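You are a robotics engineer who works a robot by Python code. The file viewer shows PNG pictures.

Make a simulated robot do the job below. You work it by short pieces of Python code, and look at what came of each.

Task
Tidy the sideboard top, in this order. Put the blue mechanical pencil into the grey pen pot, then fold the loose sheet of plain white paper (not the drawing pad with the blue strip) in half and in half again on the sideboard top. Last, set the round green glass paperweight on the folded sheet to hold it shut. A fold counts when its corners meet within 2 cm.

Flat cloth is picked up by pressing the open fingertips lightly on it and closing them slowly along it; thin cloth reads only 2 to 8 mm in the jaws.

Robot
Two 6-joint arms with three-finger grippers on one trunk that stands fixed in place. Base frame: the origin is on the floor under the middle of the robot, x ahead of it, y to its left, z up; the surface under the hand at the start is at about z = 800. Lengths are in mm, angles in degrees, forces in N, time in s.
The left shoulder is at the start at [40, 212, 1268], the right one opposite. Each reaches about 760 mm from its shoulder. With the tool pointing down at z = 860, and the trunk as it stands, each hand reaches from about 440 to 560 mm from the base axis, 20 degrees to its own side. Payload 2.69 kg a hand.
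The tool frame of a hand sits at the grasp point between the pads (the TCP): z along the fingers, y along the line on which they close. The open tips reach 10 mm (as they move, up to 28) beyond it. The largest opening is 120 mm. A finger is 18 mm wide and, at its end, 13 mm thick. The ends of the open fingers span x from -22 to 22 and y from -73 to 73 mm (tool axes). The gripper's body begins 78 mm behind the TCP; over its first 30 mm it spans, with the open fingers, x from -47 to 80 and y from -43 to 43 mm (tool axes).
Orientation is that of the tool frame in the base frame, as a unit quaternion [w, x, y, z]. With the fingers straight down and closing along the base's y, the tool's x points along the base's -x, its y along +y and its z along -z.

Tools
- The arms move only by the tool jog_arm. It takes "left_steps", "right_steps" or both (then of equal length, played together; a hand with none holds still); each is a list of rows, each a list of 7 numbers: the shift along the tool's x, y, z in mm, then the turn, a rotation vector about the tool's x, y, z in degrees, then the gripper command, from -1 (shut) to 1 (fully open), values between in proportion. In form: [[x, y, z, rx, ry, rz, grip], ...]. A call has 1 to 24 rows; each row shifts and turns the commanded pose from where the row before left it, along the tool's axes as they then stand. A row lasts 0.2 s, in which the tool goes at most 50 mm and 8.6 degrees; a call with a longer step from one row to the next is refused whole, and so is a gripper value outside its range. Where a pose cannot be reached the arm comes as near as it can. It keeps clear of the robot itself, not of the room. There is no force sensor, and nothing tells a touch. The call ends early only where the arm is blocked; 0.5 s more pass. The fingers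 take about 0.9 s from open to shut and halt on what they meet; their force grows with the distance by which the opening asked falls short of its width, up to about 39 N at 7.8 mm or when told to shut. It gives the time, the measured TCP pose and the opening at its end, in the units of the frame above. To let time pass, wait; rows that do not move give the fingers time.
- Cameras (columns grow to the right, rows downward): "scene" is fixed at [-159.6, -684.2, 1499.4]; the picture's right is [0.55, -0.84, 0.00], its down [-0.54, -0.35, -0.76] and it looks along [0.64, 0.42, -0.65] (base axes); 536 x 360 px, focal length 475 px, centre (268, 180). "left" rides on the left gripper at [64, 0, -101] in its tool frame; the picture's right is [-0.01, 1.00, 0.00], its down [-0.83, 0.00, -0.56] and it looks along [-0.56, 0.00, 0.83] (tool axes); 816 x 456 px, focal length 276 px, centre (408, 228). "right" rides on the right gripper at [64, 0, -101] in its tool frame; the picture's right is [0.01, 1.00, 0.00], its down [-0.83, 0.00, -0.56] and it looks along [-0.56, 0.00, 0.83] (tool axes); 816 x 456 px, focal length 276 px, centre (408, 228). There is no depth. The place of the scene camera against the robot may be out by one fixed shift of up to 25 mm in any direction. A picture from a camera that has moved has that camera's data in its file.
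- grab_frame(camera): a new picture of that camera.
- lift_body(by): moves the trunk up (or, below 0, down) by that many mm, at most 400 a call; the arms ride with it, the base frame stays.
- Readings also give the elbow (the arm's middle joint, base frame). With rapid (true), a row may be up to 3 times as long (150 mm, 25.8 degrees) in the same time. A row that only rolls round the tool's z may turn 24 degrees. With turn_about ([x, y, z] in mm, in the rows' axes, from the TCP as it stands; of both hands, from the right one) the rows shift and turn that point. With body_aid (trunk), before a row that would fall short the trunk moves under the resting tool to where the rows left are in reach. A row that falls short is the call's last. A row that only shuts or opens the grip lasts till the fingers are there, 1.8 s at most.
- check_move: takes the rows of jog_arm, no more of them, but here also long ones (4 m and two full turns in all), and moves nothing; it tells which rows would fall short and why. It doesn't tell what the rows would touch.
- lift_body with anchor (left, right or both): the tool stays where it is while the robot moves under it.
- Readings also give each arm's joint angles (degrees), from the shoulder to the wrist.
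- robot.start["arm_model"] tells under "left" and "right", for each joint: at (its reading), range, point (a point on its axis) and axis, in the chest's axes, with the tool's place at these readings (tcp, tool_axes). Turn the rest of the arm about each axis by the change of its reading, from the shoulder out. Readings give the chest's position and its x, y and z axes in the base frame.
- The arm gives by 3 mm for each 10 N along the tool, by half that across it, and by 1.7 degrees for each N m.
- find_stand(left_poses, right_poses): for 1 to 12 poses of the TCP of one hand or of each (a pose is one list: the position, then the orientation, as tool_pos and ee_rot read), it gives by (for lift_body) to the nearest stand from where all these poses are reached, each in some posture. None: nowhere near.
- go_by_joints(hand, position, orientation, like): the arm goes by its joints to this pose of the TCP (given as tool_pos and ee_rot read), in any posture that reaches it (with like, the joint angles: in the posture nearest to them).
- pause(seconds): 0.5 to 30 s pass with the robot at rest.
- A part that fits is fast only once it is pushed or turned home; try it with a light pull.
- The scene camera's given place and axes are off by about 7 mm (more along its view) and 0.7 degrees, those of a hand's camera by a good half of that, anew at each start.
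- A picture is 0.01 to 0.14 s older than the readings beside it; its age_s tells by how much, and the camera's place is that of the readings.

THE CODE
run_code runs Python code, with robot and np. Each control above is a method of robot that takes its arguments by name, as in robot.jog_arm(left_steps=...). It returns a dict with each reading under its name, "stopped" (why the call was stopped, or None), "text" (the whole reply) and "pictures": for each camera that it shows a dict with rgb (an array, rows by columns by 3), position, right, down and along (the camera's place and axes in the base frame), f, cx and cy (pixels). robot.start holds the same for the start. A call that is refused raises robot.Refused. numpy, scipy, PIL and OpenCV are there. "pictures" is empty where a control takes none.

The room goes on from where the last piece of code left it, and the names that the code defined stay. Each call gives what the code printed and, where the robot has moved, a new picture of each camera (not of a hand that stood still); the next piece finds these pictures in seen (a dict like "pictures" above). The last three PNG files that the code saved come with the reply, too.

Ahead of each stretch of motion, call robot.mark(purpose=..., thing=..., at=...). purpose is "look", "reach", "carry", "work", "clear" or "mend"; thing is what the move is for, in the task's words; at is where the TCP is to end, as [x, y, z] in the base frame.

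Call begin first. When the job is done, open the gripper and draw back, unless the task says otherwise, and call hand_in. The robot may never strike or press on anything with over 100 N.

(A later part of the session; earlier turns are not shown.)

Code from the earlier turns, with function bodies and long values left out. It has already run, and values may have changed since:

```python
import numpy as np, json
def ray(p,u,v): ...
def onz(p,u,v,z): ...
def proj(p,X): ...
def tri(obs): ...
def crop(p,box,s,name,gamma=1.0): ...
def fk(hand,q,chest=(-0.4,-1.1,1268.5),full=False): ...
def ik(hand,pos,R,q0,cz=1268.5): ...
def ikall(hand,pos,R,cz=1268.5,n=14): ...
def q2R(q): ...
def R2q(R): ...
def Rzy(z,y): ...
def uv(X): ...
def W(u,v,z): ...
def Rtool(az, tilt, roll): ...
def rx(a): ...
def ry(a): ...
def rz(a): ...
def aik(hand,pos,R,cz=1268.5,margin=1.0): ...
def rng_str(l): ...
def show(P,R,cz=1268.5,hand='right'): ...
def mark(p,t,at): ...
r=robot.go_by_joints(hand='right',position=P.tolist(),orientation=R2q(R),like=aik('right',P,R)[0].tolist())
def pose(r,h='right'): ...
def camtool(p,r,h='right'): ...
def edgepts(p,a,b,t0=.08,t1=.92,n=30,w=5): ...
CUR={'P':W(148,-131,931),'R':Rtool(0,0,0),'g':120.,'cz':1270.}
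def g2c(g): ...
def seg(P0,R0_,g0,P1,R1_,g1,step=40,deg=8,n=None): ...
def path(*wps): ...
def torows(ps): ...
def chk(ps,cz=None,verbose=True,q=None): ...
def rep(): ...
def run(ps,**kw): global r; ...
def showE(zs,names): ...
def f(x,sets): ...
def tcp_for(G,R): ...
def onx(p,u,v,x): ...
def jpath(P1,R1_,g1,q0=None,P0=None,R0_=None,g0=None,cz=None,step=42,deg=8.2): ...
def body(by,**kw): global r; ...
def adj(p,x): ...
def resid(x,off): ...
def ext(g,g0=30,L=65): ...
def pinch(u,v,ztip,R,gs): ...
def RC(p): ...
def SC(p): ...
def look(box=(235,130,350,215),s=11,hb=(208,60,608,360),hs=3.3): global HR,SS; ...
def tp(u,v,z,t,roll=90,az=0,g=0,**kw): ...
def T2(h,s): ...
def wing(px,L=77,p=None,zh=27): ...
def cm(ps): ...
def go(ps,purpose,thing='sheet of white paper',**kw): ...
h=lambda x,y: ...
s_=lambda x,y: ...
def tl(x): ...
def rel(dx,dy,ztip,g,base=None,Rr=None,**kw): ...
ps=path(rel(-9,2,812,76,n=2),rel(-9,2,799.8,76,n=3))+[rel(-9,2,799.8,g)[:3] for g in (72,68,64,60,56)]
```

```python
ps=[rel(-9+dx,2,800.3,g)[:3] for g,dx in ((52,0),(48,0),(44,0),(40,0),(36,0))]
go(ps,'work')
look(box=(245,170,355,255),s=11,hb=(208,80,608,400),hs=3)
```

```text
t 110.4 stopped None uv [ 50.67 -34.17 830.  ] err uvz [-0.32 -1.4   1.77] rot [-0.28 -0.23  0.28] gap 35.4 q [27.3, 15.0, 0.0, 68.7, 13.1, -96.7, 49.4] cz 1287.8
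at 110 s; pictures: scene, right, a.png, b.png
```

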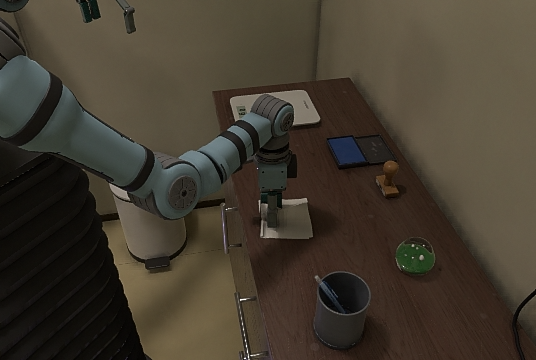

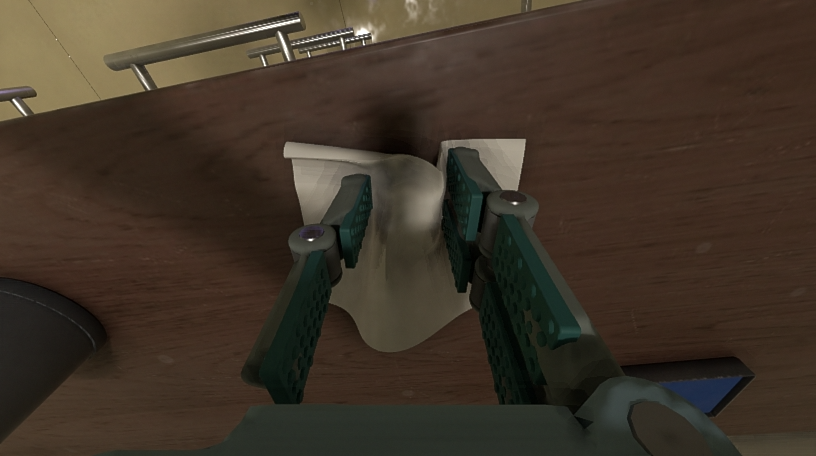

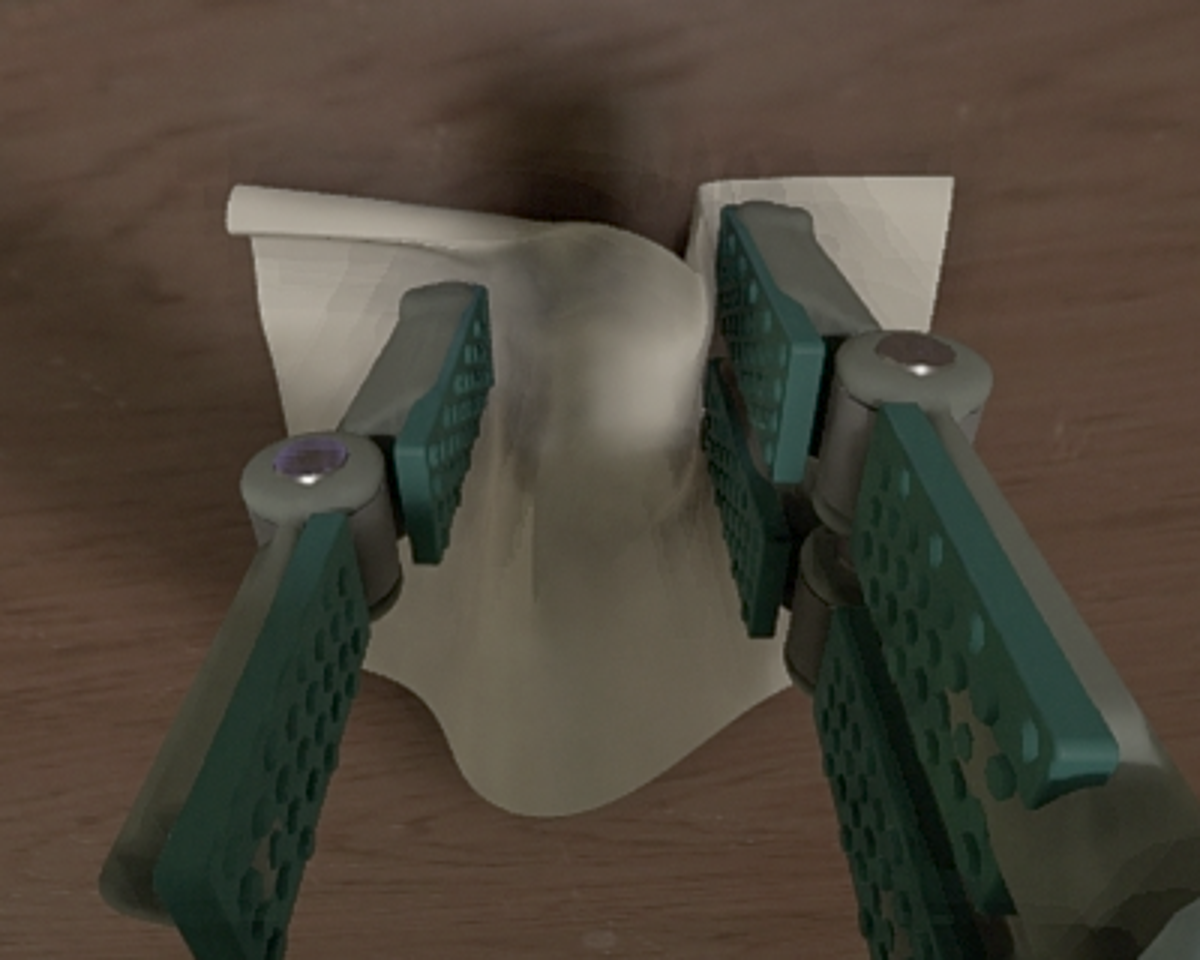

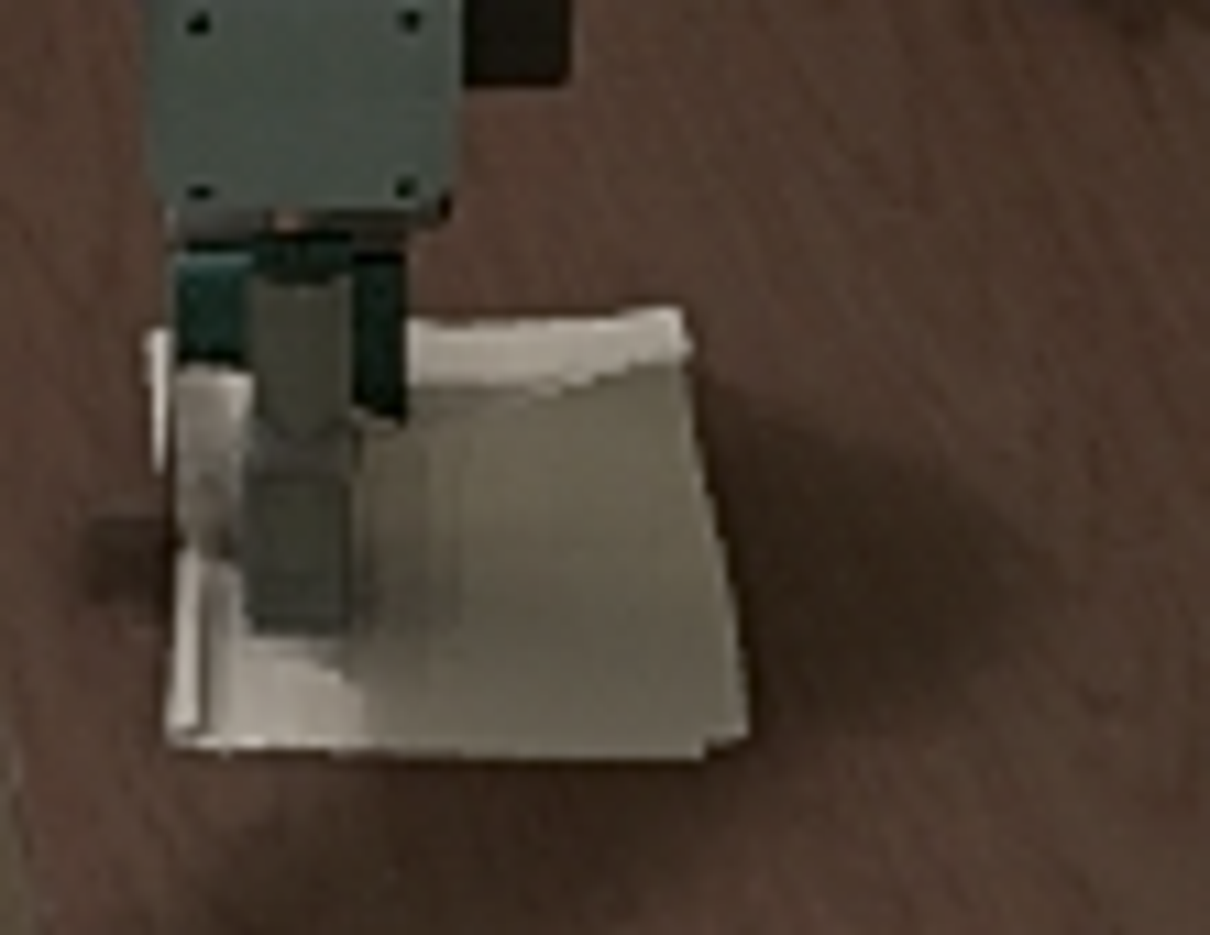

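```python
P,R=pose(r)
h3=lambda x,y:(208+x/3,80+y/3)
for q in [(252,237),(287,425),(953,177),(932,330)]: print(tl(uv(onz(RC(HR),*h3(*q),803))))
ps=[rel(-9,2,800.5,g)[:3] for g in (32,28,24,20)]
go(ps,'work')
look(box=(245,170,355,255),s=11,hb=(208,80,608,400),hs=3)
```

```text
[ 18.1  -55.68  27.16]
[-17.24 -57.65  27.33]
[27.23 53.33 26.64]
[ 1.53 55.82 26.75]
t 112.2 stopped None uv [ 50.96 -34.3  829.9 ] err uvz [-0.03 -1.53  1.59] rot [-0.08  0.21  0.43] gap 20.5 q [27.6, 15.1, 0.0, 68.2, 13.5, -96.7, 49.3] cz 1287.8
at 112 s; pictures: scene, right, a.png, b.png
```

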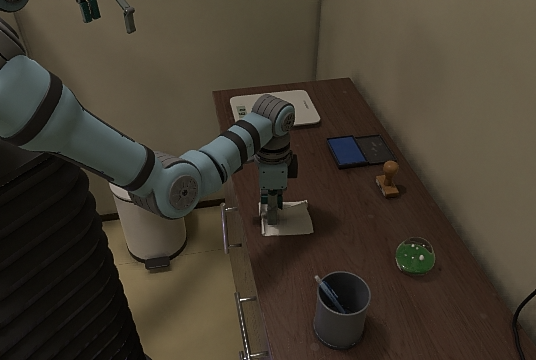

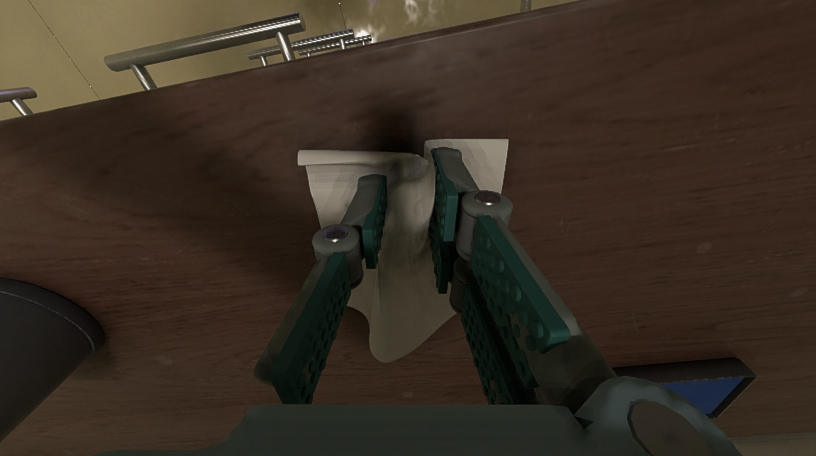

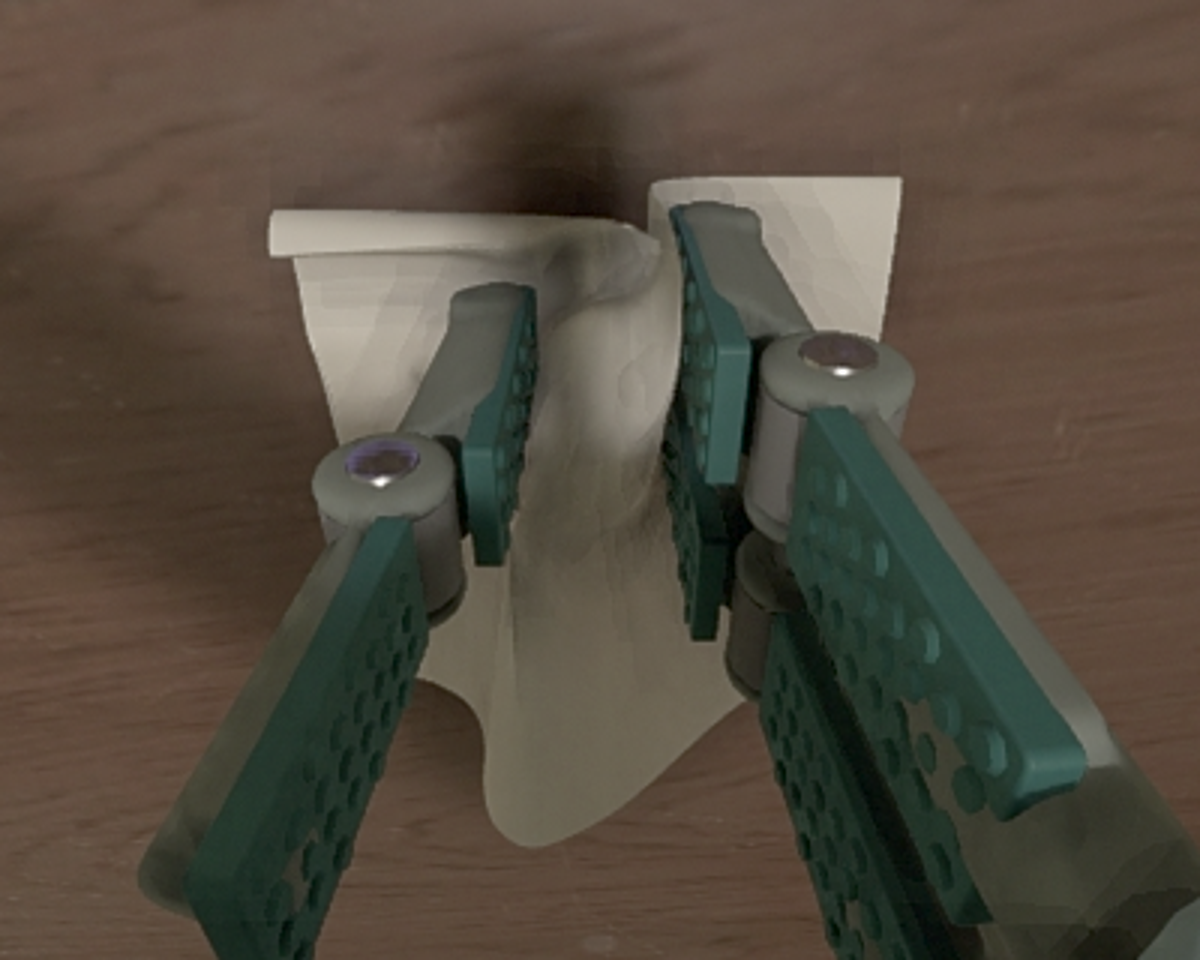

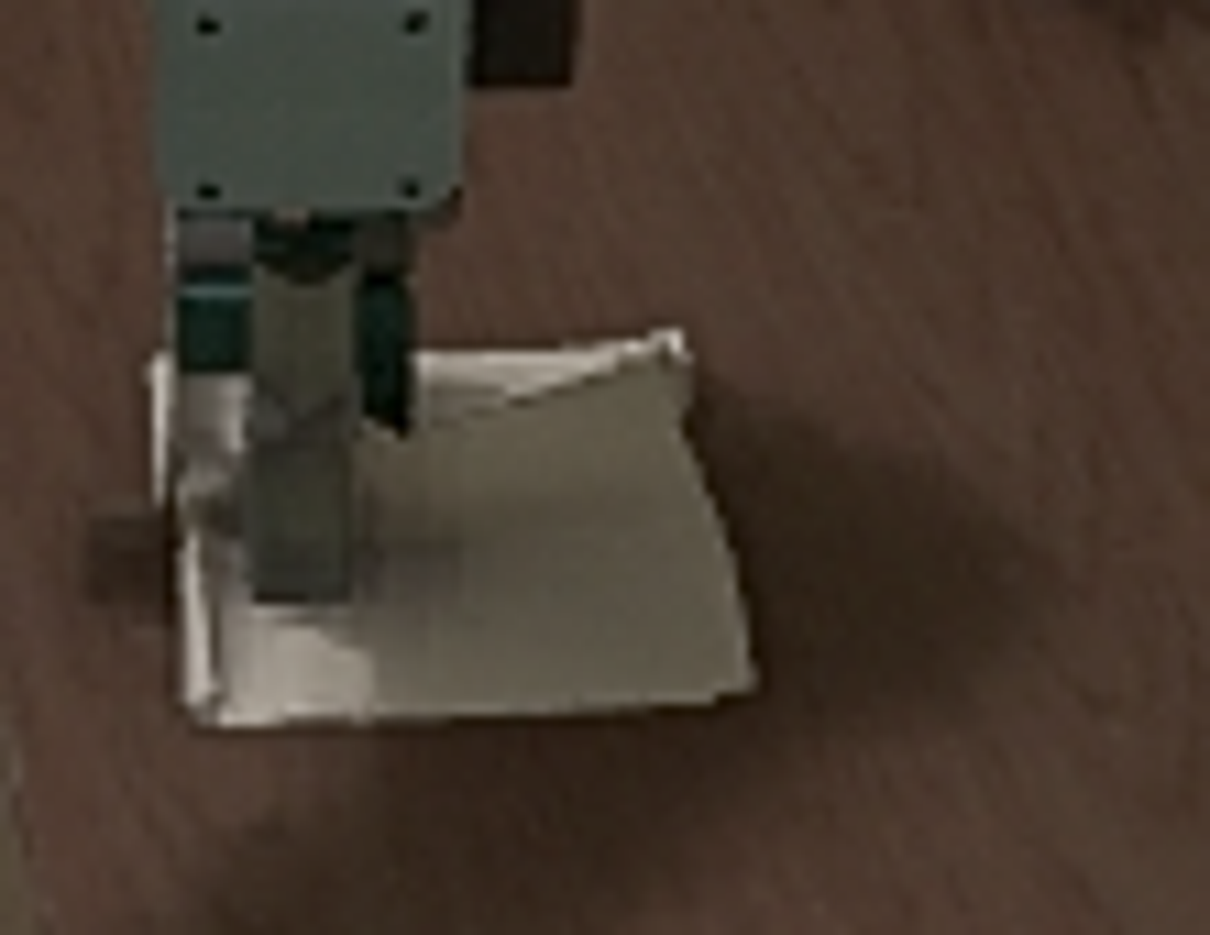

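```python
P,R=pose(r)
for q in [(293,258),(338,445),(902,178),(881,338),(415,680)]: print(q,tl(uv(onz(RC(HR),*h3(*q),803))))
for n,q in [('c-',(218,725)),('mid-',(480,715)),('bot-',(715,705)),('top-',(757,688)),('c+',(152,355)),('top+',(680,328)),('bot+',(692,358))]:
    print(n,[tl(uv(onz(SC(SS),*s_(*q),z))) for z in (803,808)])
acc=np.mean([robot.grab_frame(camera='right')['pictures']['right']['rgb'].astype(float) for _ in range(4)],0)
crop(acc,(290,125,520,375),4.5,'a.png',0.6)
acc=np.mean([robot.grab_frame(camera='scene')['pictures']['scene']['rgb'].astype(float) for _ in range(4)],0)
crop(acc,(250,190,325,245),16,'b.png',0.6)
```

```text
(293, 258) [ 13.85 -50.97  27.04]
(338, 445) [-22.29 -50.21  26.91]
(902, 178) [26.1  44.66 26.91]
(881, 338) [-0.95 46.41 26.81]
(415, 680) [-86.69 -44.18  26.67]
c- [array([ 16.09, -46.8 ,  27.04]), array([ 16.27, -51.44,  22.05])]
mid- [array([-31.41, -46.05,  26.87]), array([-30.89, -50.7 ,  21.88])]
bot- [array([-74.22, -45.13,  26.72]), array([-73.4 , -49.78,  21.73])]
top- [array([-82.32, -41.21,  26.68]), array([-81.44, -45.89,  21.7 ])]
c+ [array([25.59, 51.26, 26.9 ]), array([25.69, 45.92, 21.91])]
top+ [array([-78.09,  55.34,  26.52]), array([-77.24,  49.96,  21.53])]
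bot+ [array([-79.56,  46.69,  26.53]), array([-78.7 ,  41.38,  21.54])]
at 112 s; pictures: a.png, b.png
```

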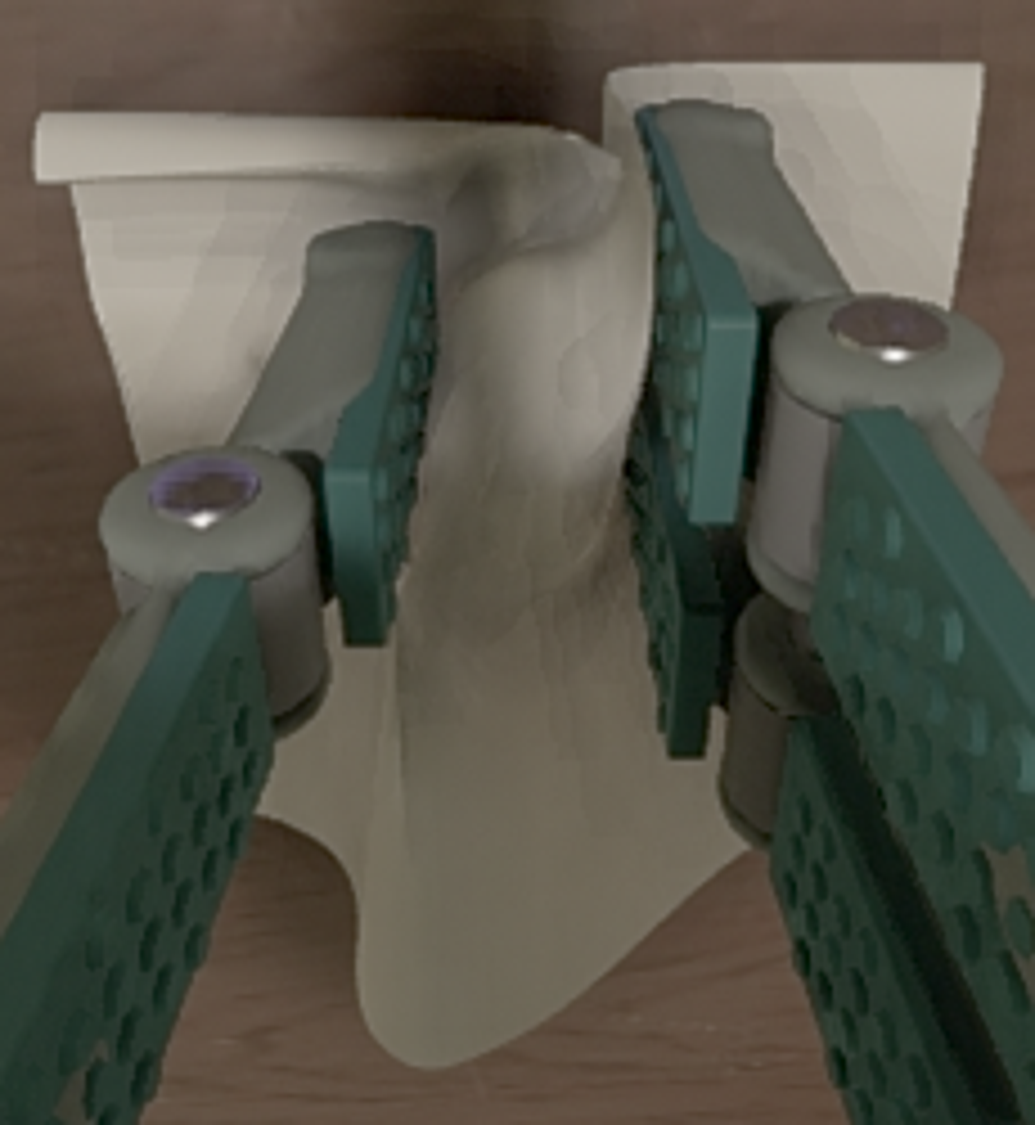

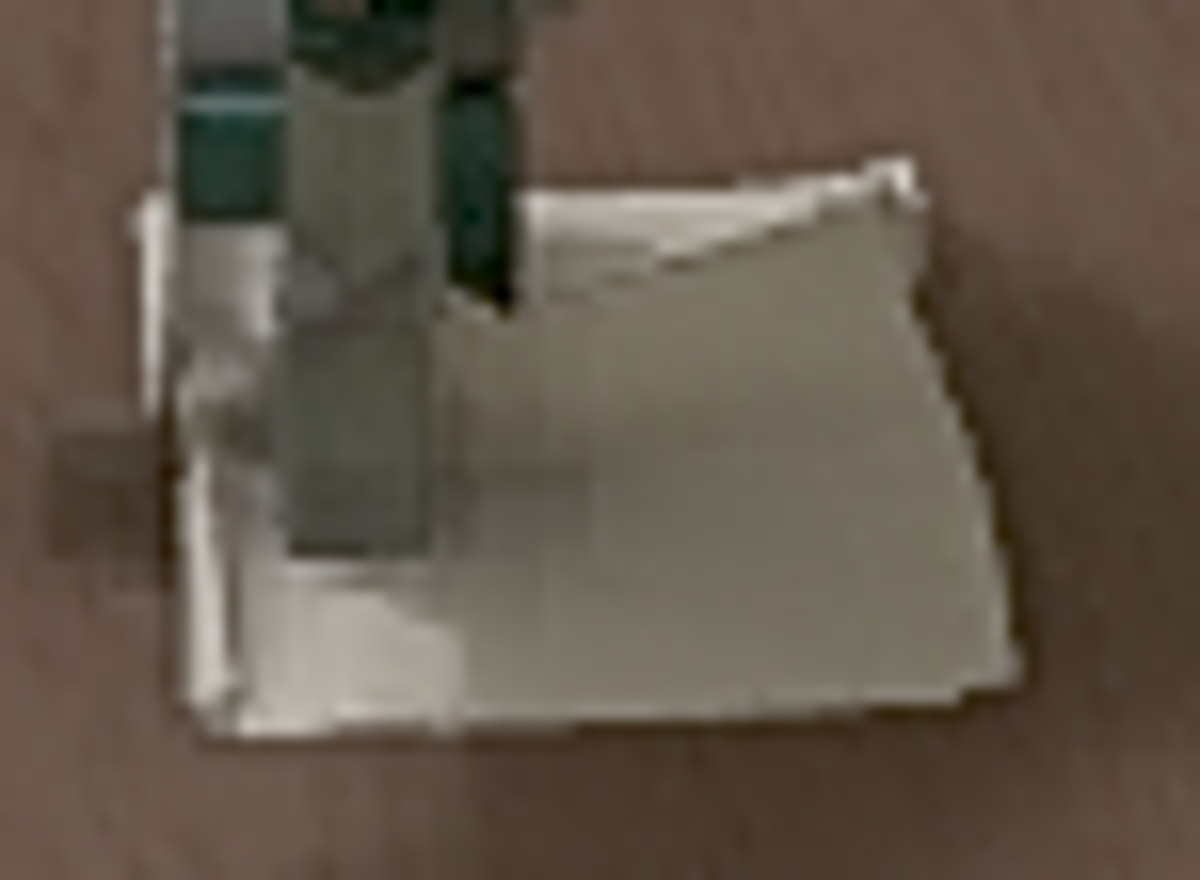

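```python
ps=[rel(-9,2,800.8,g)[:3] for g in (16,12,8,4,0,0)]
go(ps,'work')
look(box=(250,185,325,245),s=16,hb=(290,110,520,385),hs=4)
```

```text
t 119.2 stopped None uv [ 50.45 -33.97 829.1 ] err uvz [-0.54 -1.2   2.05] rot [-0.13 -0.29  0.43] gap 4.1 q [27.3, 15.0, 0.0, 68.5, 13.1, -96.6, 49.3] cz 1287.8
at 119 s; pictures: scene, right, a.png, b.png
```

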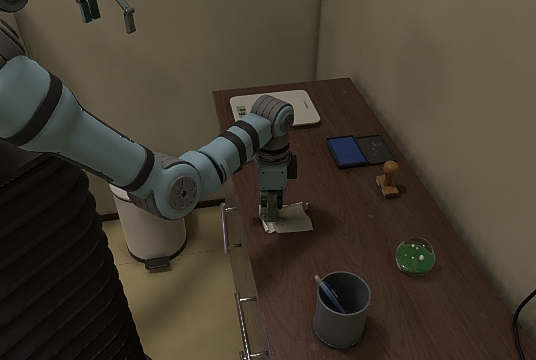

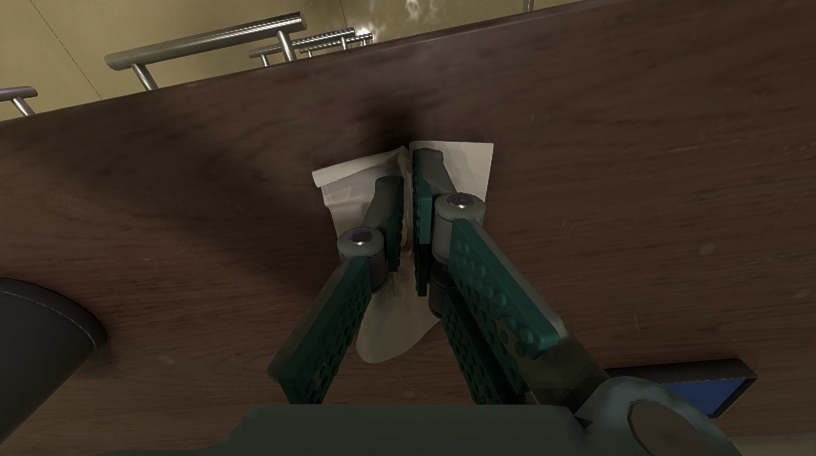

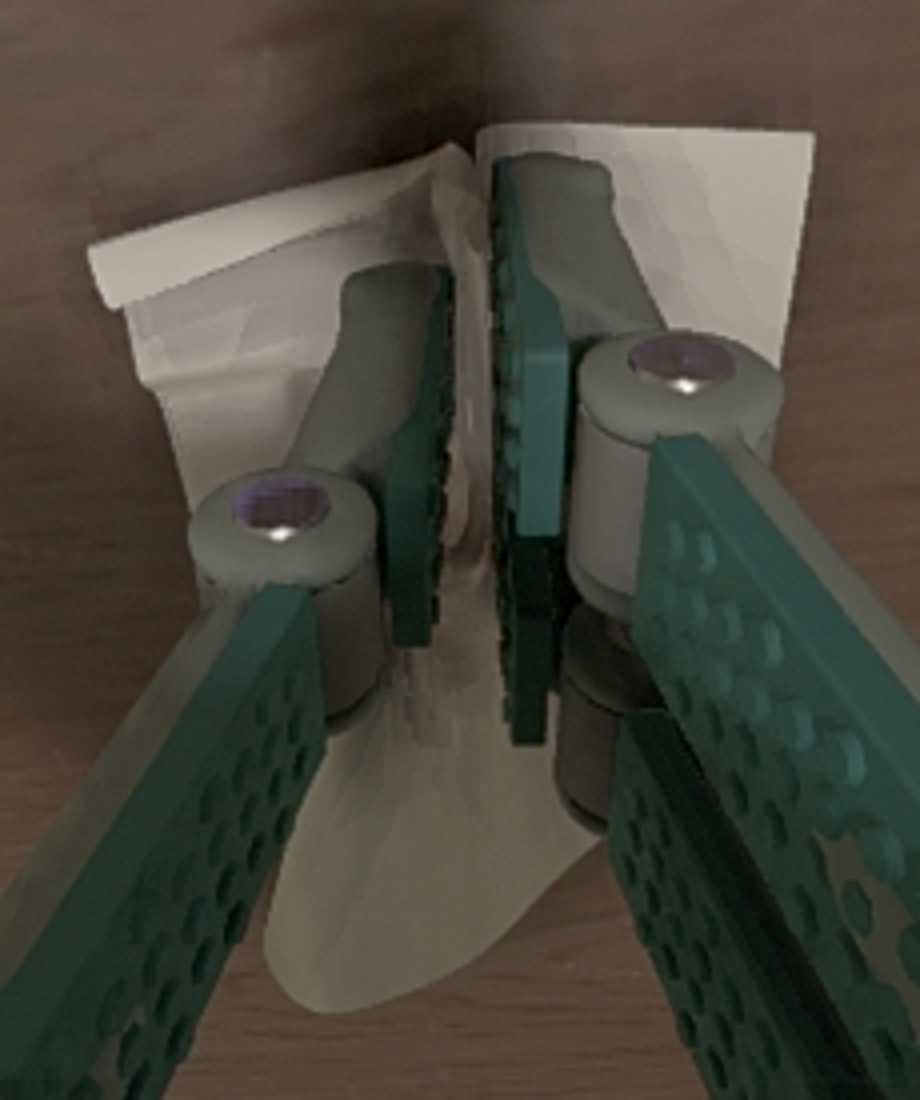

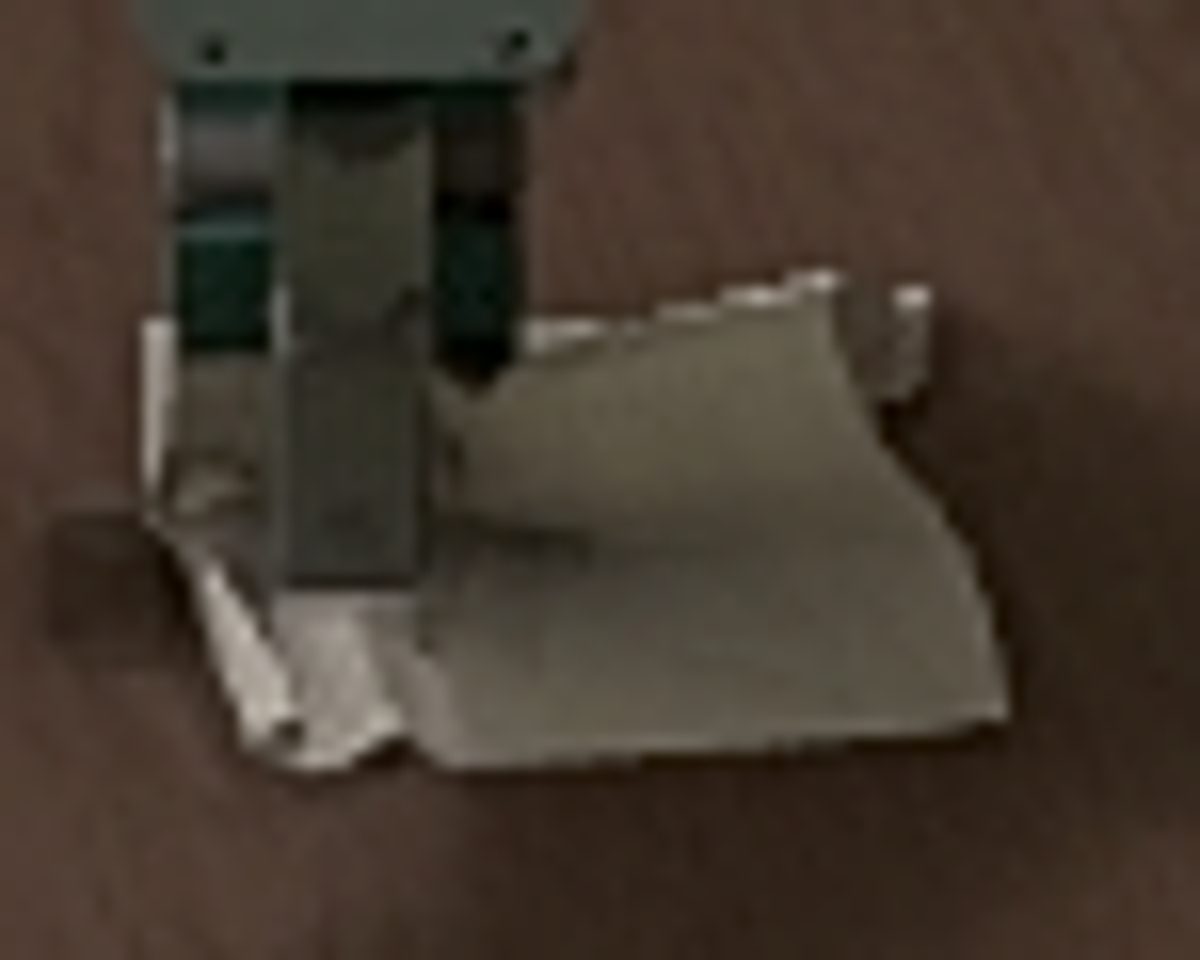

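```python
ps=path(rel(-9,2,815,0,n=2),rel(-30,2,860,0,n=4))
go(ps,'work')
look(box=(250,165,335,240),s=13,hb=(270,100,540,390),hs=3.7)
```

```text
t 120.8 stopped None uv [ 70.66 -38.57 885.7 ] err uvz [-1.17 -3.18 -0.55] rot [-0.11 -0.04  0.33] gap 3.1 q [31.6, 18.5, 0.0, 74.0, 16.2, -106.4, 49.6] cz 1287.7
at 121 s; pictures: scene, right, a.png, b.png
```

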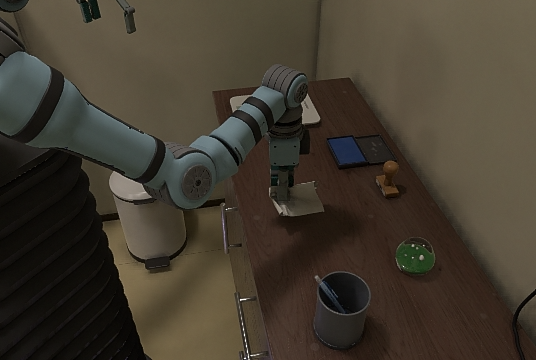

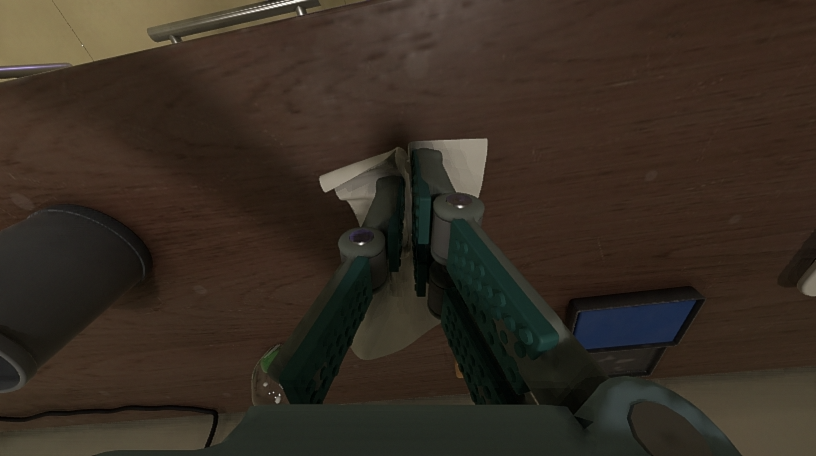

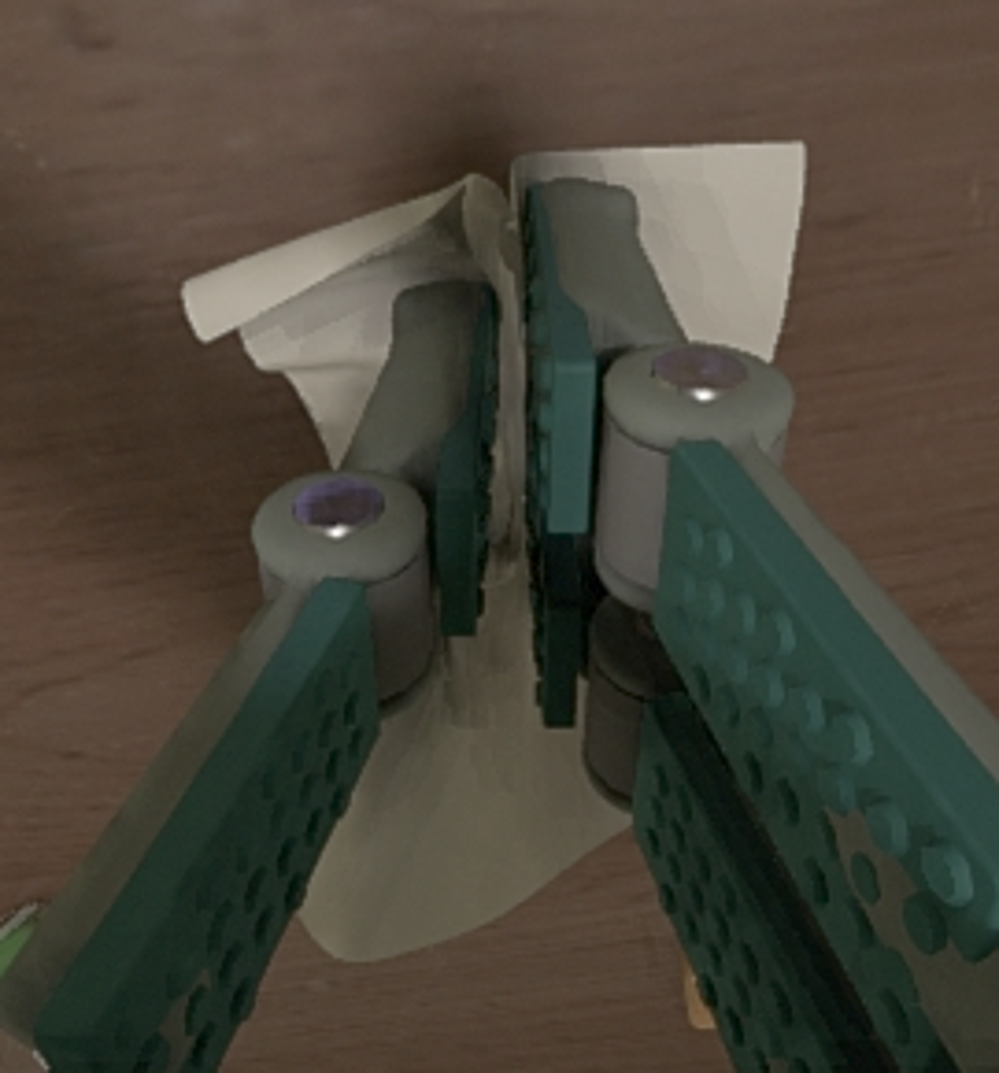

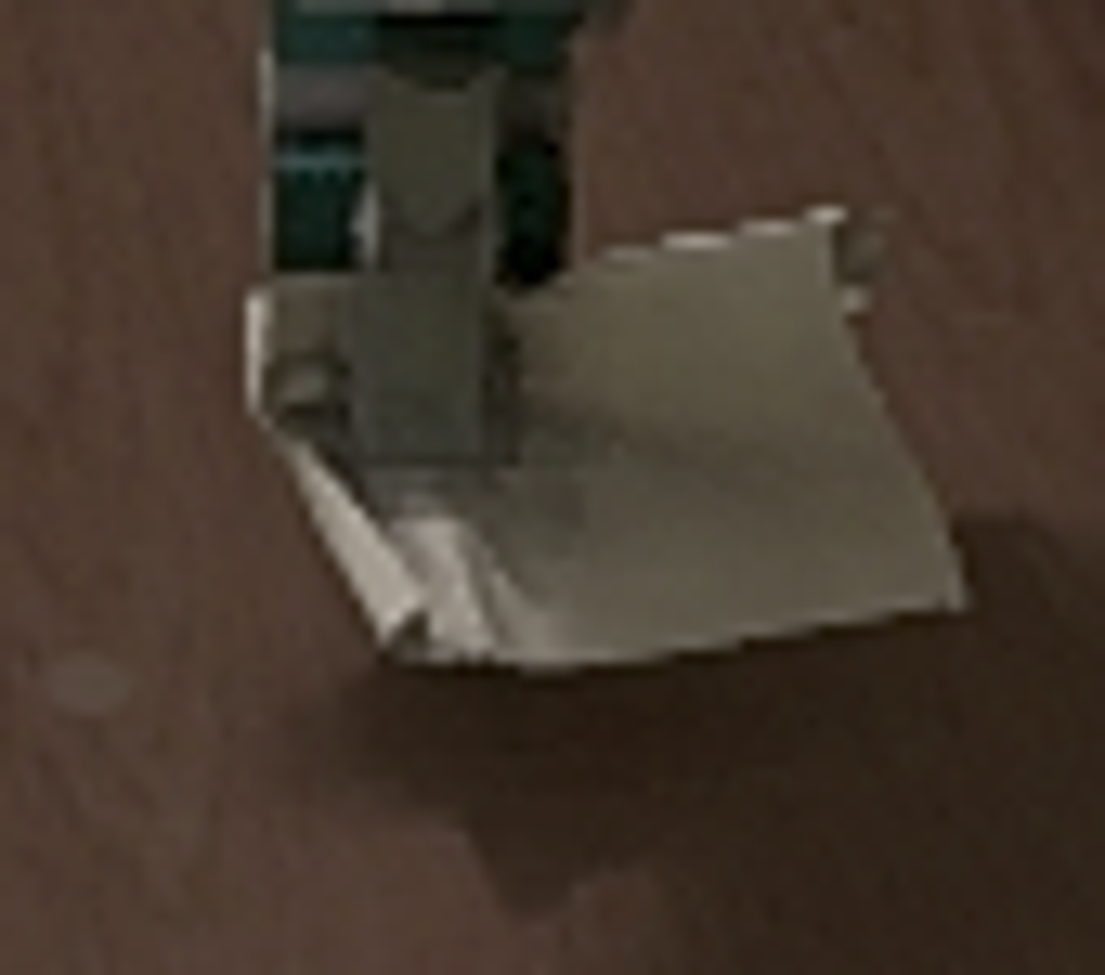

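```python
P,R=pose(r)
a=T2((365,359),(314.2,181.2));print('peak',a,tl(a[0]))
ps=path(rel(-30,2,815,0,n=3),rel(-30,2,806,0,n=2),rel(-30,2,812,30,n=2),rel(-30,2,830,64,n=2),rel(-45,2,850,80,n=2))
go(ps,'mend')
look(box=(250,175,335,250),s=13,hb=(250,80,570,380),hs=3.5)
```

```text
peak (array([124.4 , -63.74, 918.11]), [2.5, 2.5]) [-56.4  -18.62 -32.33]
t 123.4 stopped None uv [ 87.54 -39.11 873.5 ] err uvz [ 0.83 -1.83  0.5 ] rot [ 0.15 -0.07  0.43] gap 79.9 q [33.7, 19.2, 0.0, 66.5, 16.3, -101.2, 47.1] cz 1287.7
at 123 s; pictures: scene, right, a.png, b.png
```

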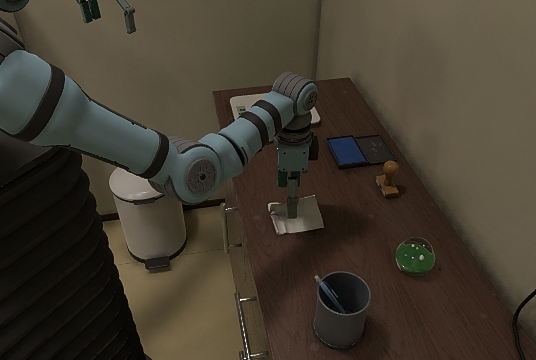

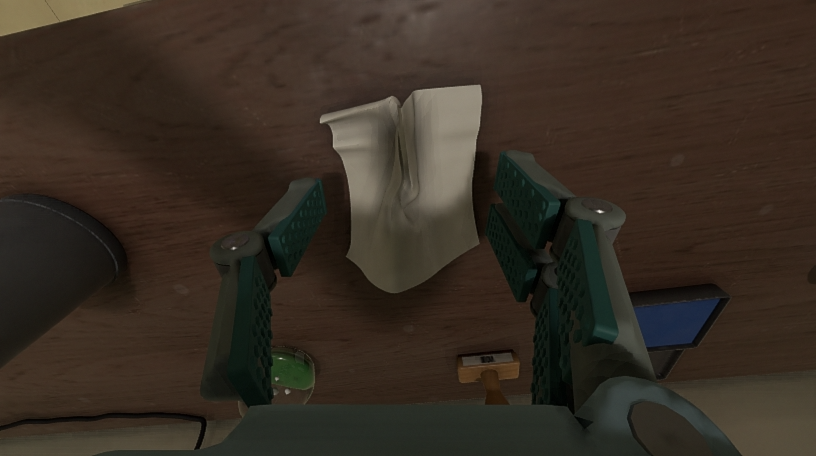

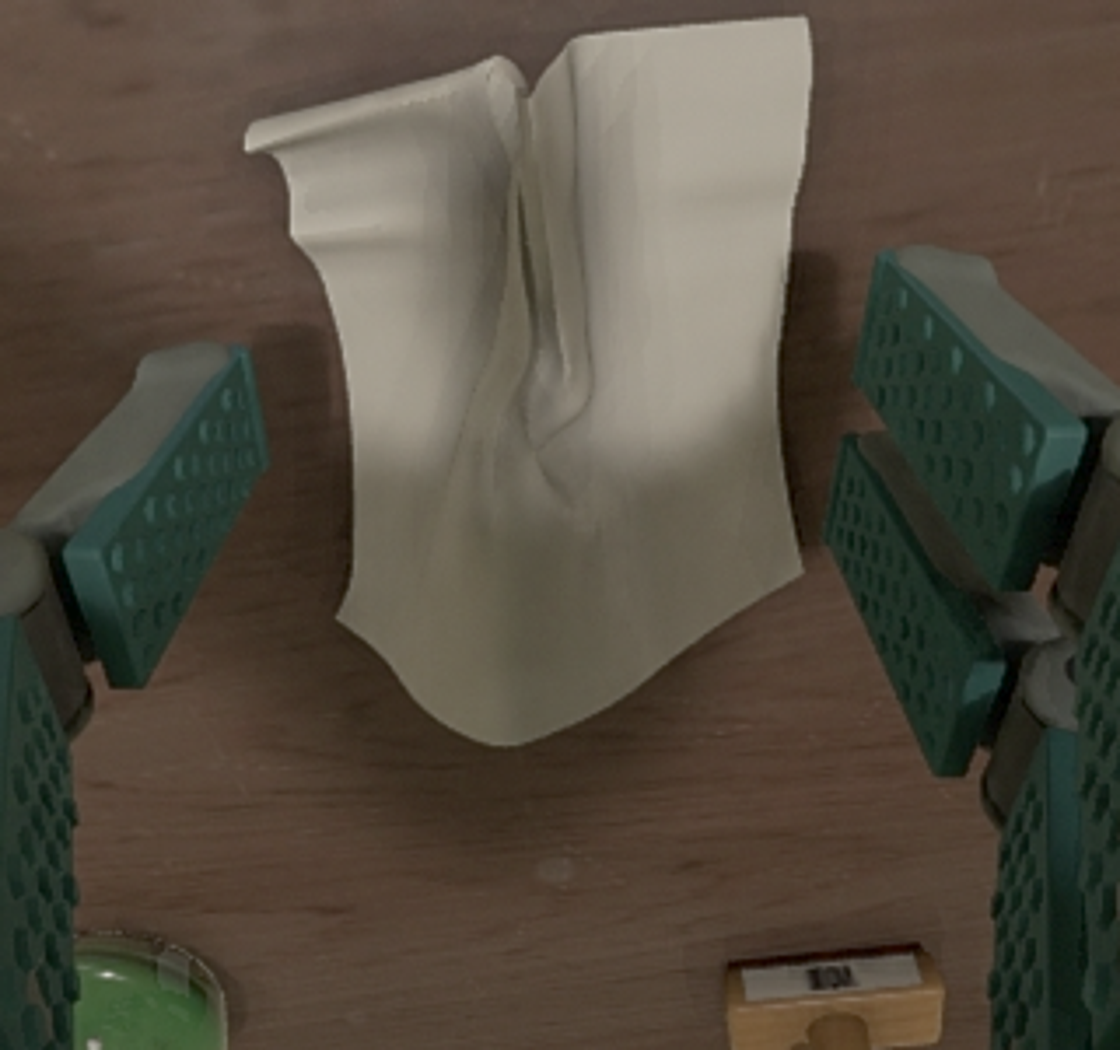

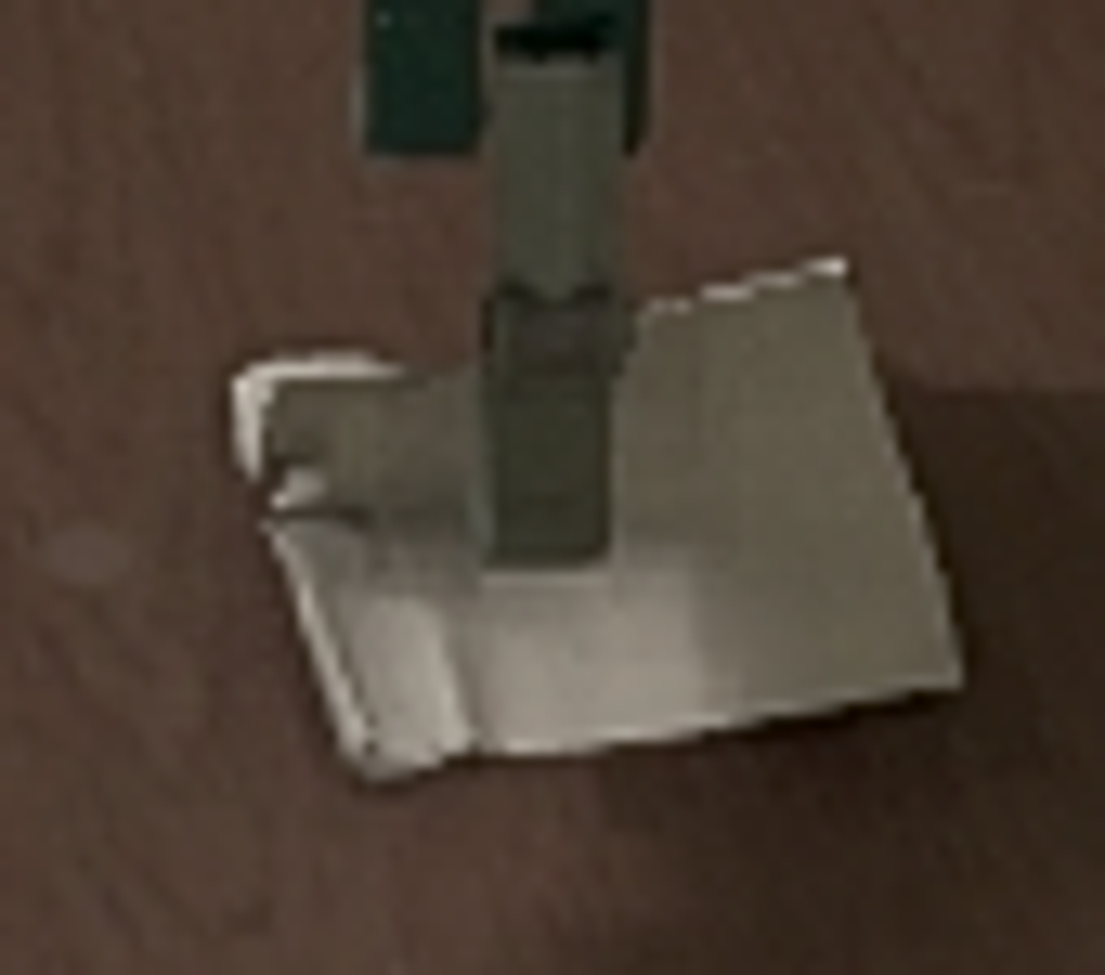

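```python
P,R=pose(r)
h4=lambda x,y:(250+x/3.5,80+y/3.5); s4=lambda x,y:(250+x/13,175+y/13)
for n,hh,ss in [('open-',(337,618),(962,686)),('peak',(505,745),(845,260)),('crease-',(246,148),(372,735)),('crease+',(808,17),(236,378)),('wrinkle',(292,238),(468,745)),('foot-',(497,57),(262,522)),('foot+',(578,38),(250,478))]:
    a=T2(h4(*hh),s4(*ss));print(n,a,tl(a[0]))
for q in [(803,572),(780,400),(795,200),(352,420),(355,560)]:
    print(q,[tl(uv(onz(RC(HR),*h4(*q),z))) for z in (803,812)])
```

```text
open- (array([145.29, -91.2 , 819.83]), [0.6, 0.6]) [-63.45 -45.07  53.6 ]
peak (array([132.05, -52.1 , 872.66]), [1.7, 1.7]) [-45.73  -7.66   0.86]
crease- (array([ 55.01, -83.77, 816.12]), [1.1, 1.1]) [ 27.08 -48.34  57.23]
crease+ (array([ 48.13,   3.79, 809.77]), [1.1, 1.1]) [44.24 37.78 63.79]
wrinkle (array([ 70.78, -82.31, 809.92]), [0.6, 0.6]) [ 11.6  -45.05  63.45]
foot- (array([ 45.41, -42.77, 823.  ]), [0.4, 0.4]) [41.45 -8.74 50.44]
foot+ (array([ 45.  , -31.15, 821.3 ]), [0.8, 0.8]) [43.22  2.75 52.17]
(803, 572) [array([-64.44,  53.92,  70.7 ]), array([-57.66,  50.98,  61.69])]
(780, 400) [array([-22.32,  43.46,  70.64]), array([-17.78,  41.07,  61.63])]
(795, 200) [array([16.24, 41.12, 70.6 ]), array([18.74, 38.86, 61.59])]
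(352, 420) [array([-26.21, -40.67,  70.41]), array([-21.46, -38.59,  61.41])]
(355, 560) [array([-60.42, -44.07,  70.43]), array([-53.86, -41.81,  61.43])]
at 123 s; pictures: none, as the robot has not moved
```

```python
B0=P+R@[-10,1,0]; B0=B0-(P-CUR['P'])*[1,1,0]*0.5
RQ2=Rtool(-4.5,0,0)
ps=path(rel(0,0,835,106,Rr=RQ2,n=2),rel(0,0,812,106,Rr=RQ2,n=2),rel(0,0,800.4,106,Rr=RQ2,n=2))+[rel(0,0,800.4,g,Rr=RQ2)[:3] for g in (100,94,88,82,76,70,64)]
go(ps,'work')
look(box=(250,175,335,250),s=13,hb=(250,80,570,380),hs=3.5)
```

```text
t 126.3 stopped None uv [ 97.39 -38.02 826.4 ] err uvz [0.22 0.35 0.26] rot [0.   0.   0.29] gap 63.1 q [36.5, 17.9, 0.0, 50.5, 14.3, -88.5, 40.9] cz 1288.0
at 126 s; pictures: scene, right, a.png, b.png
```

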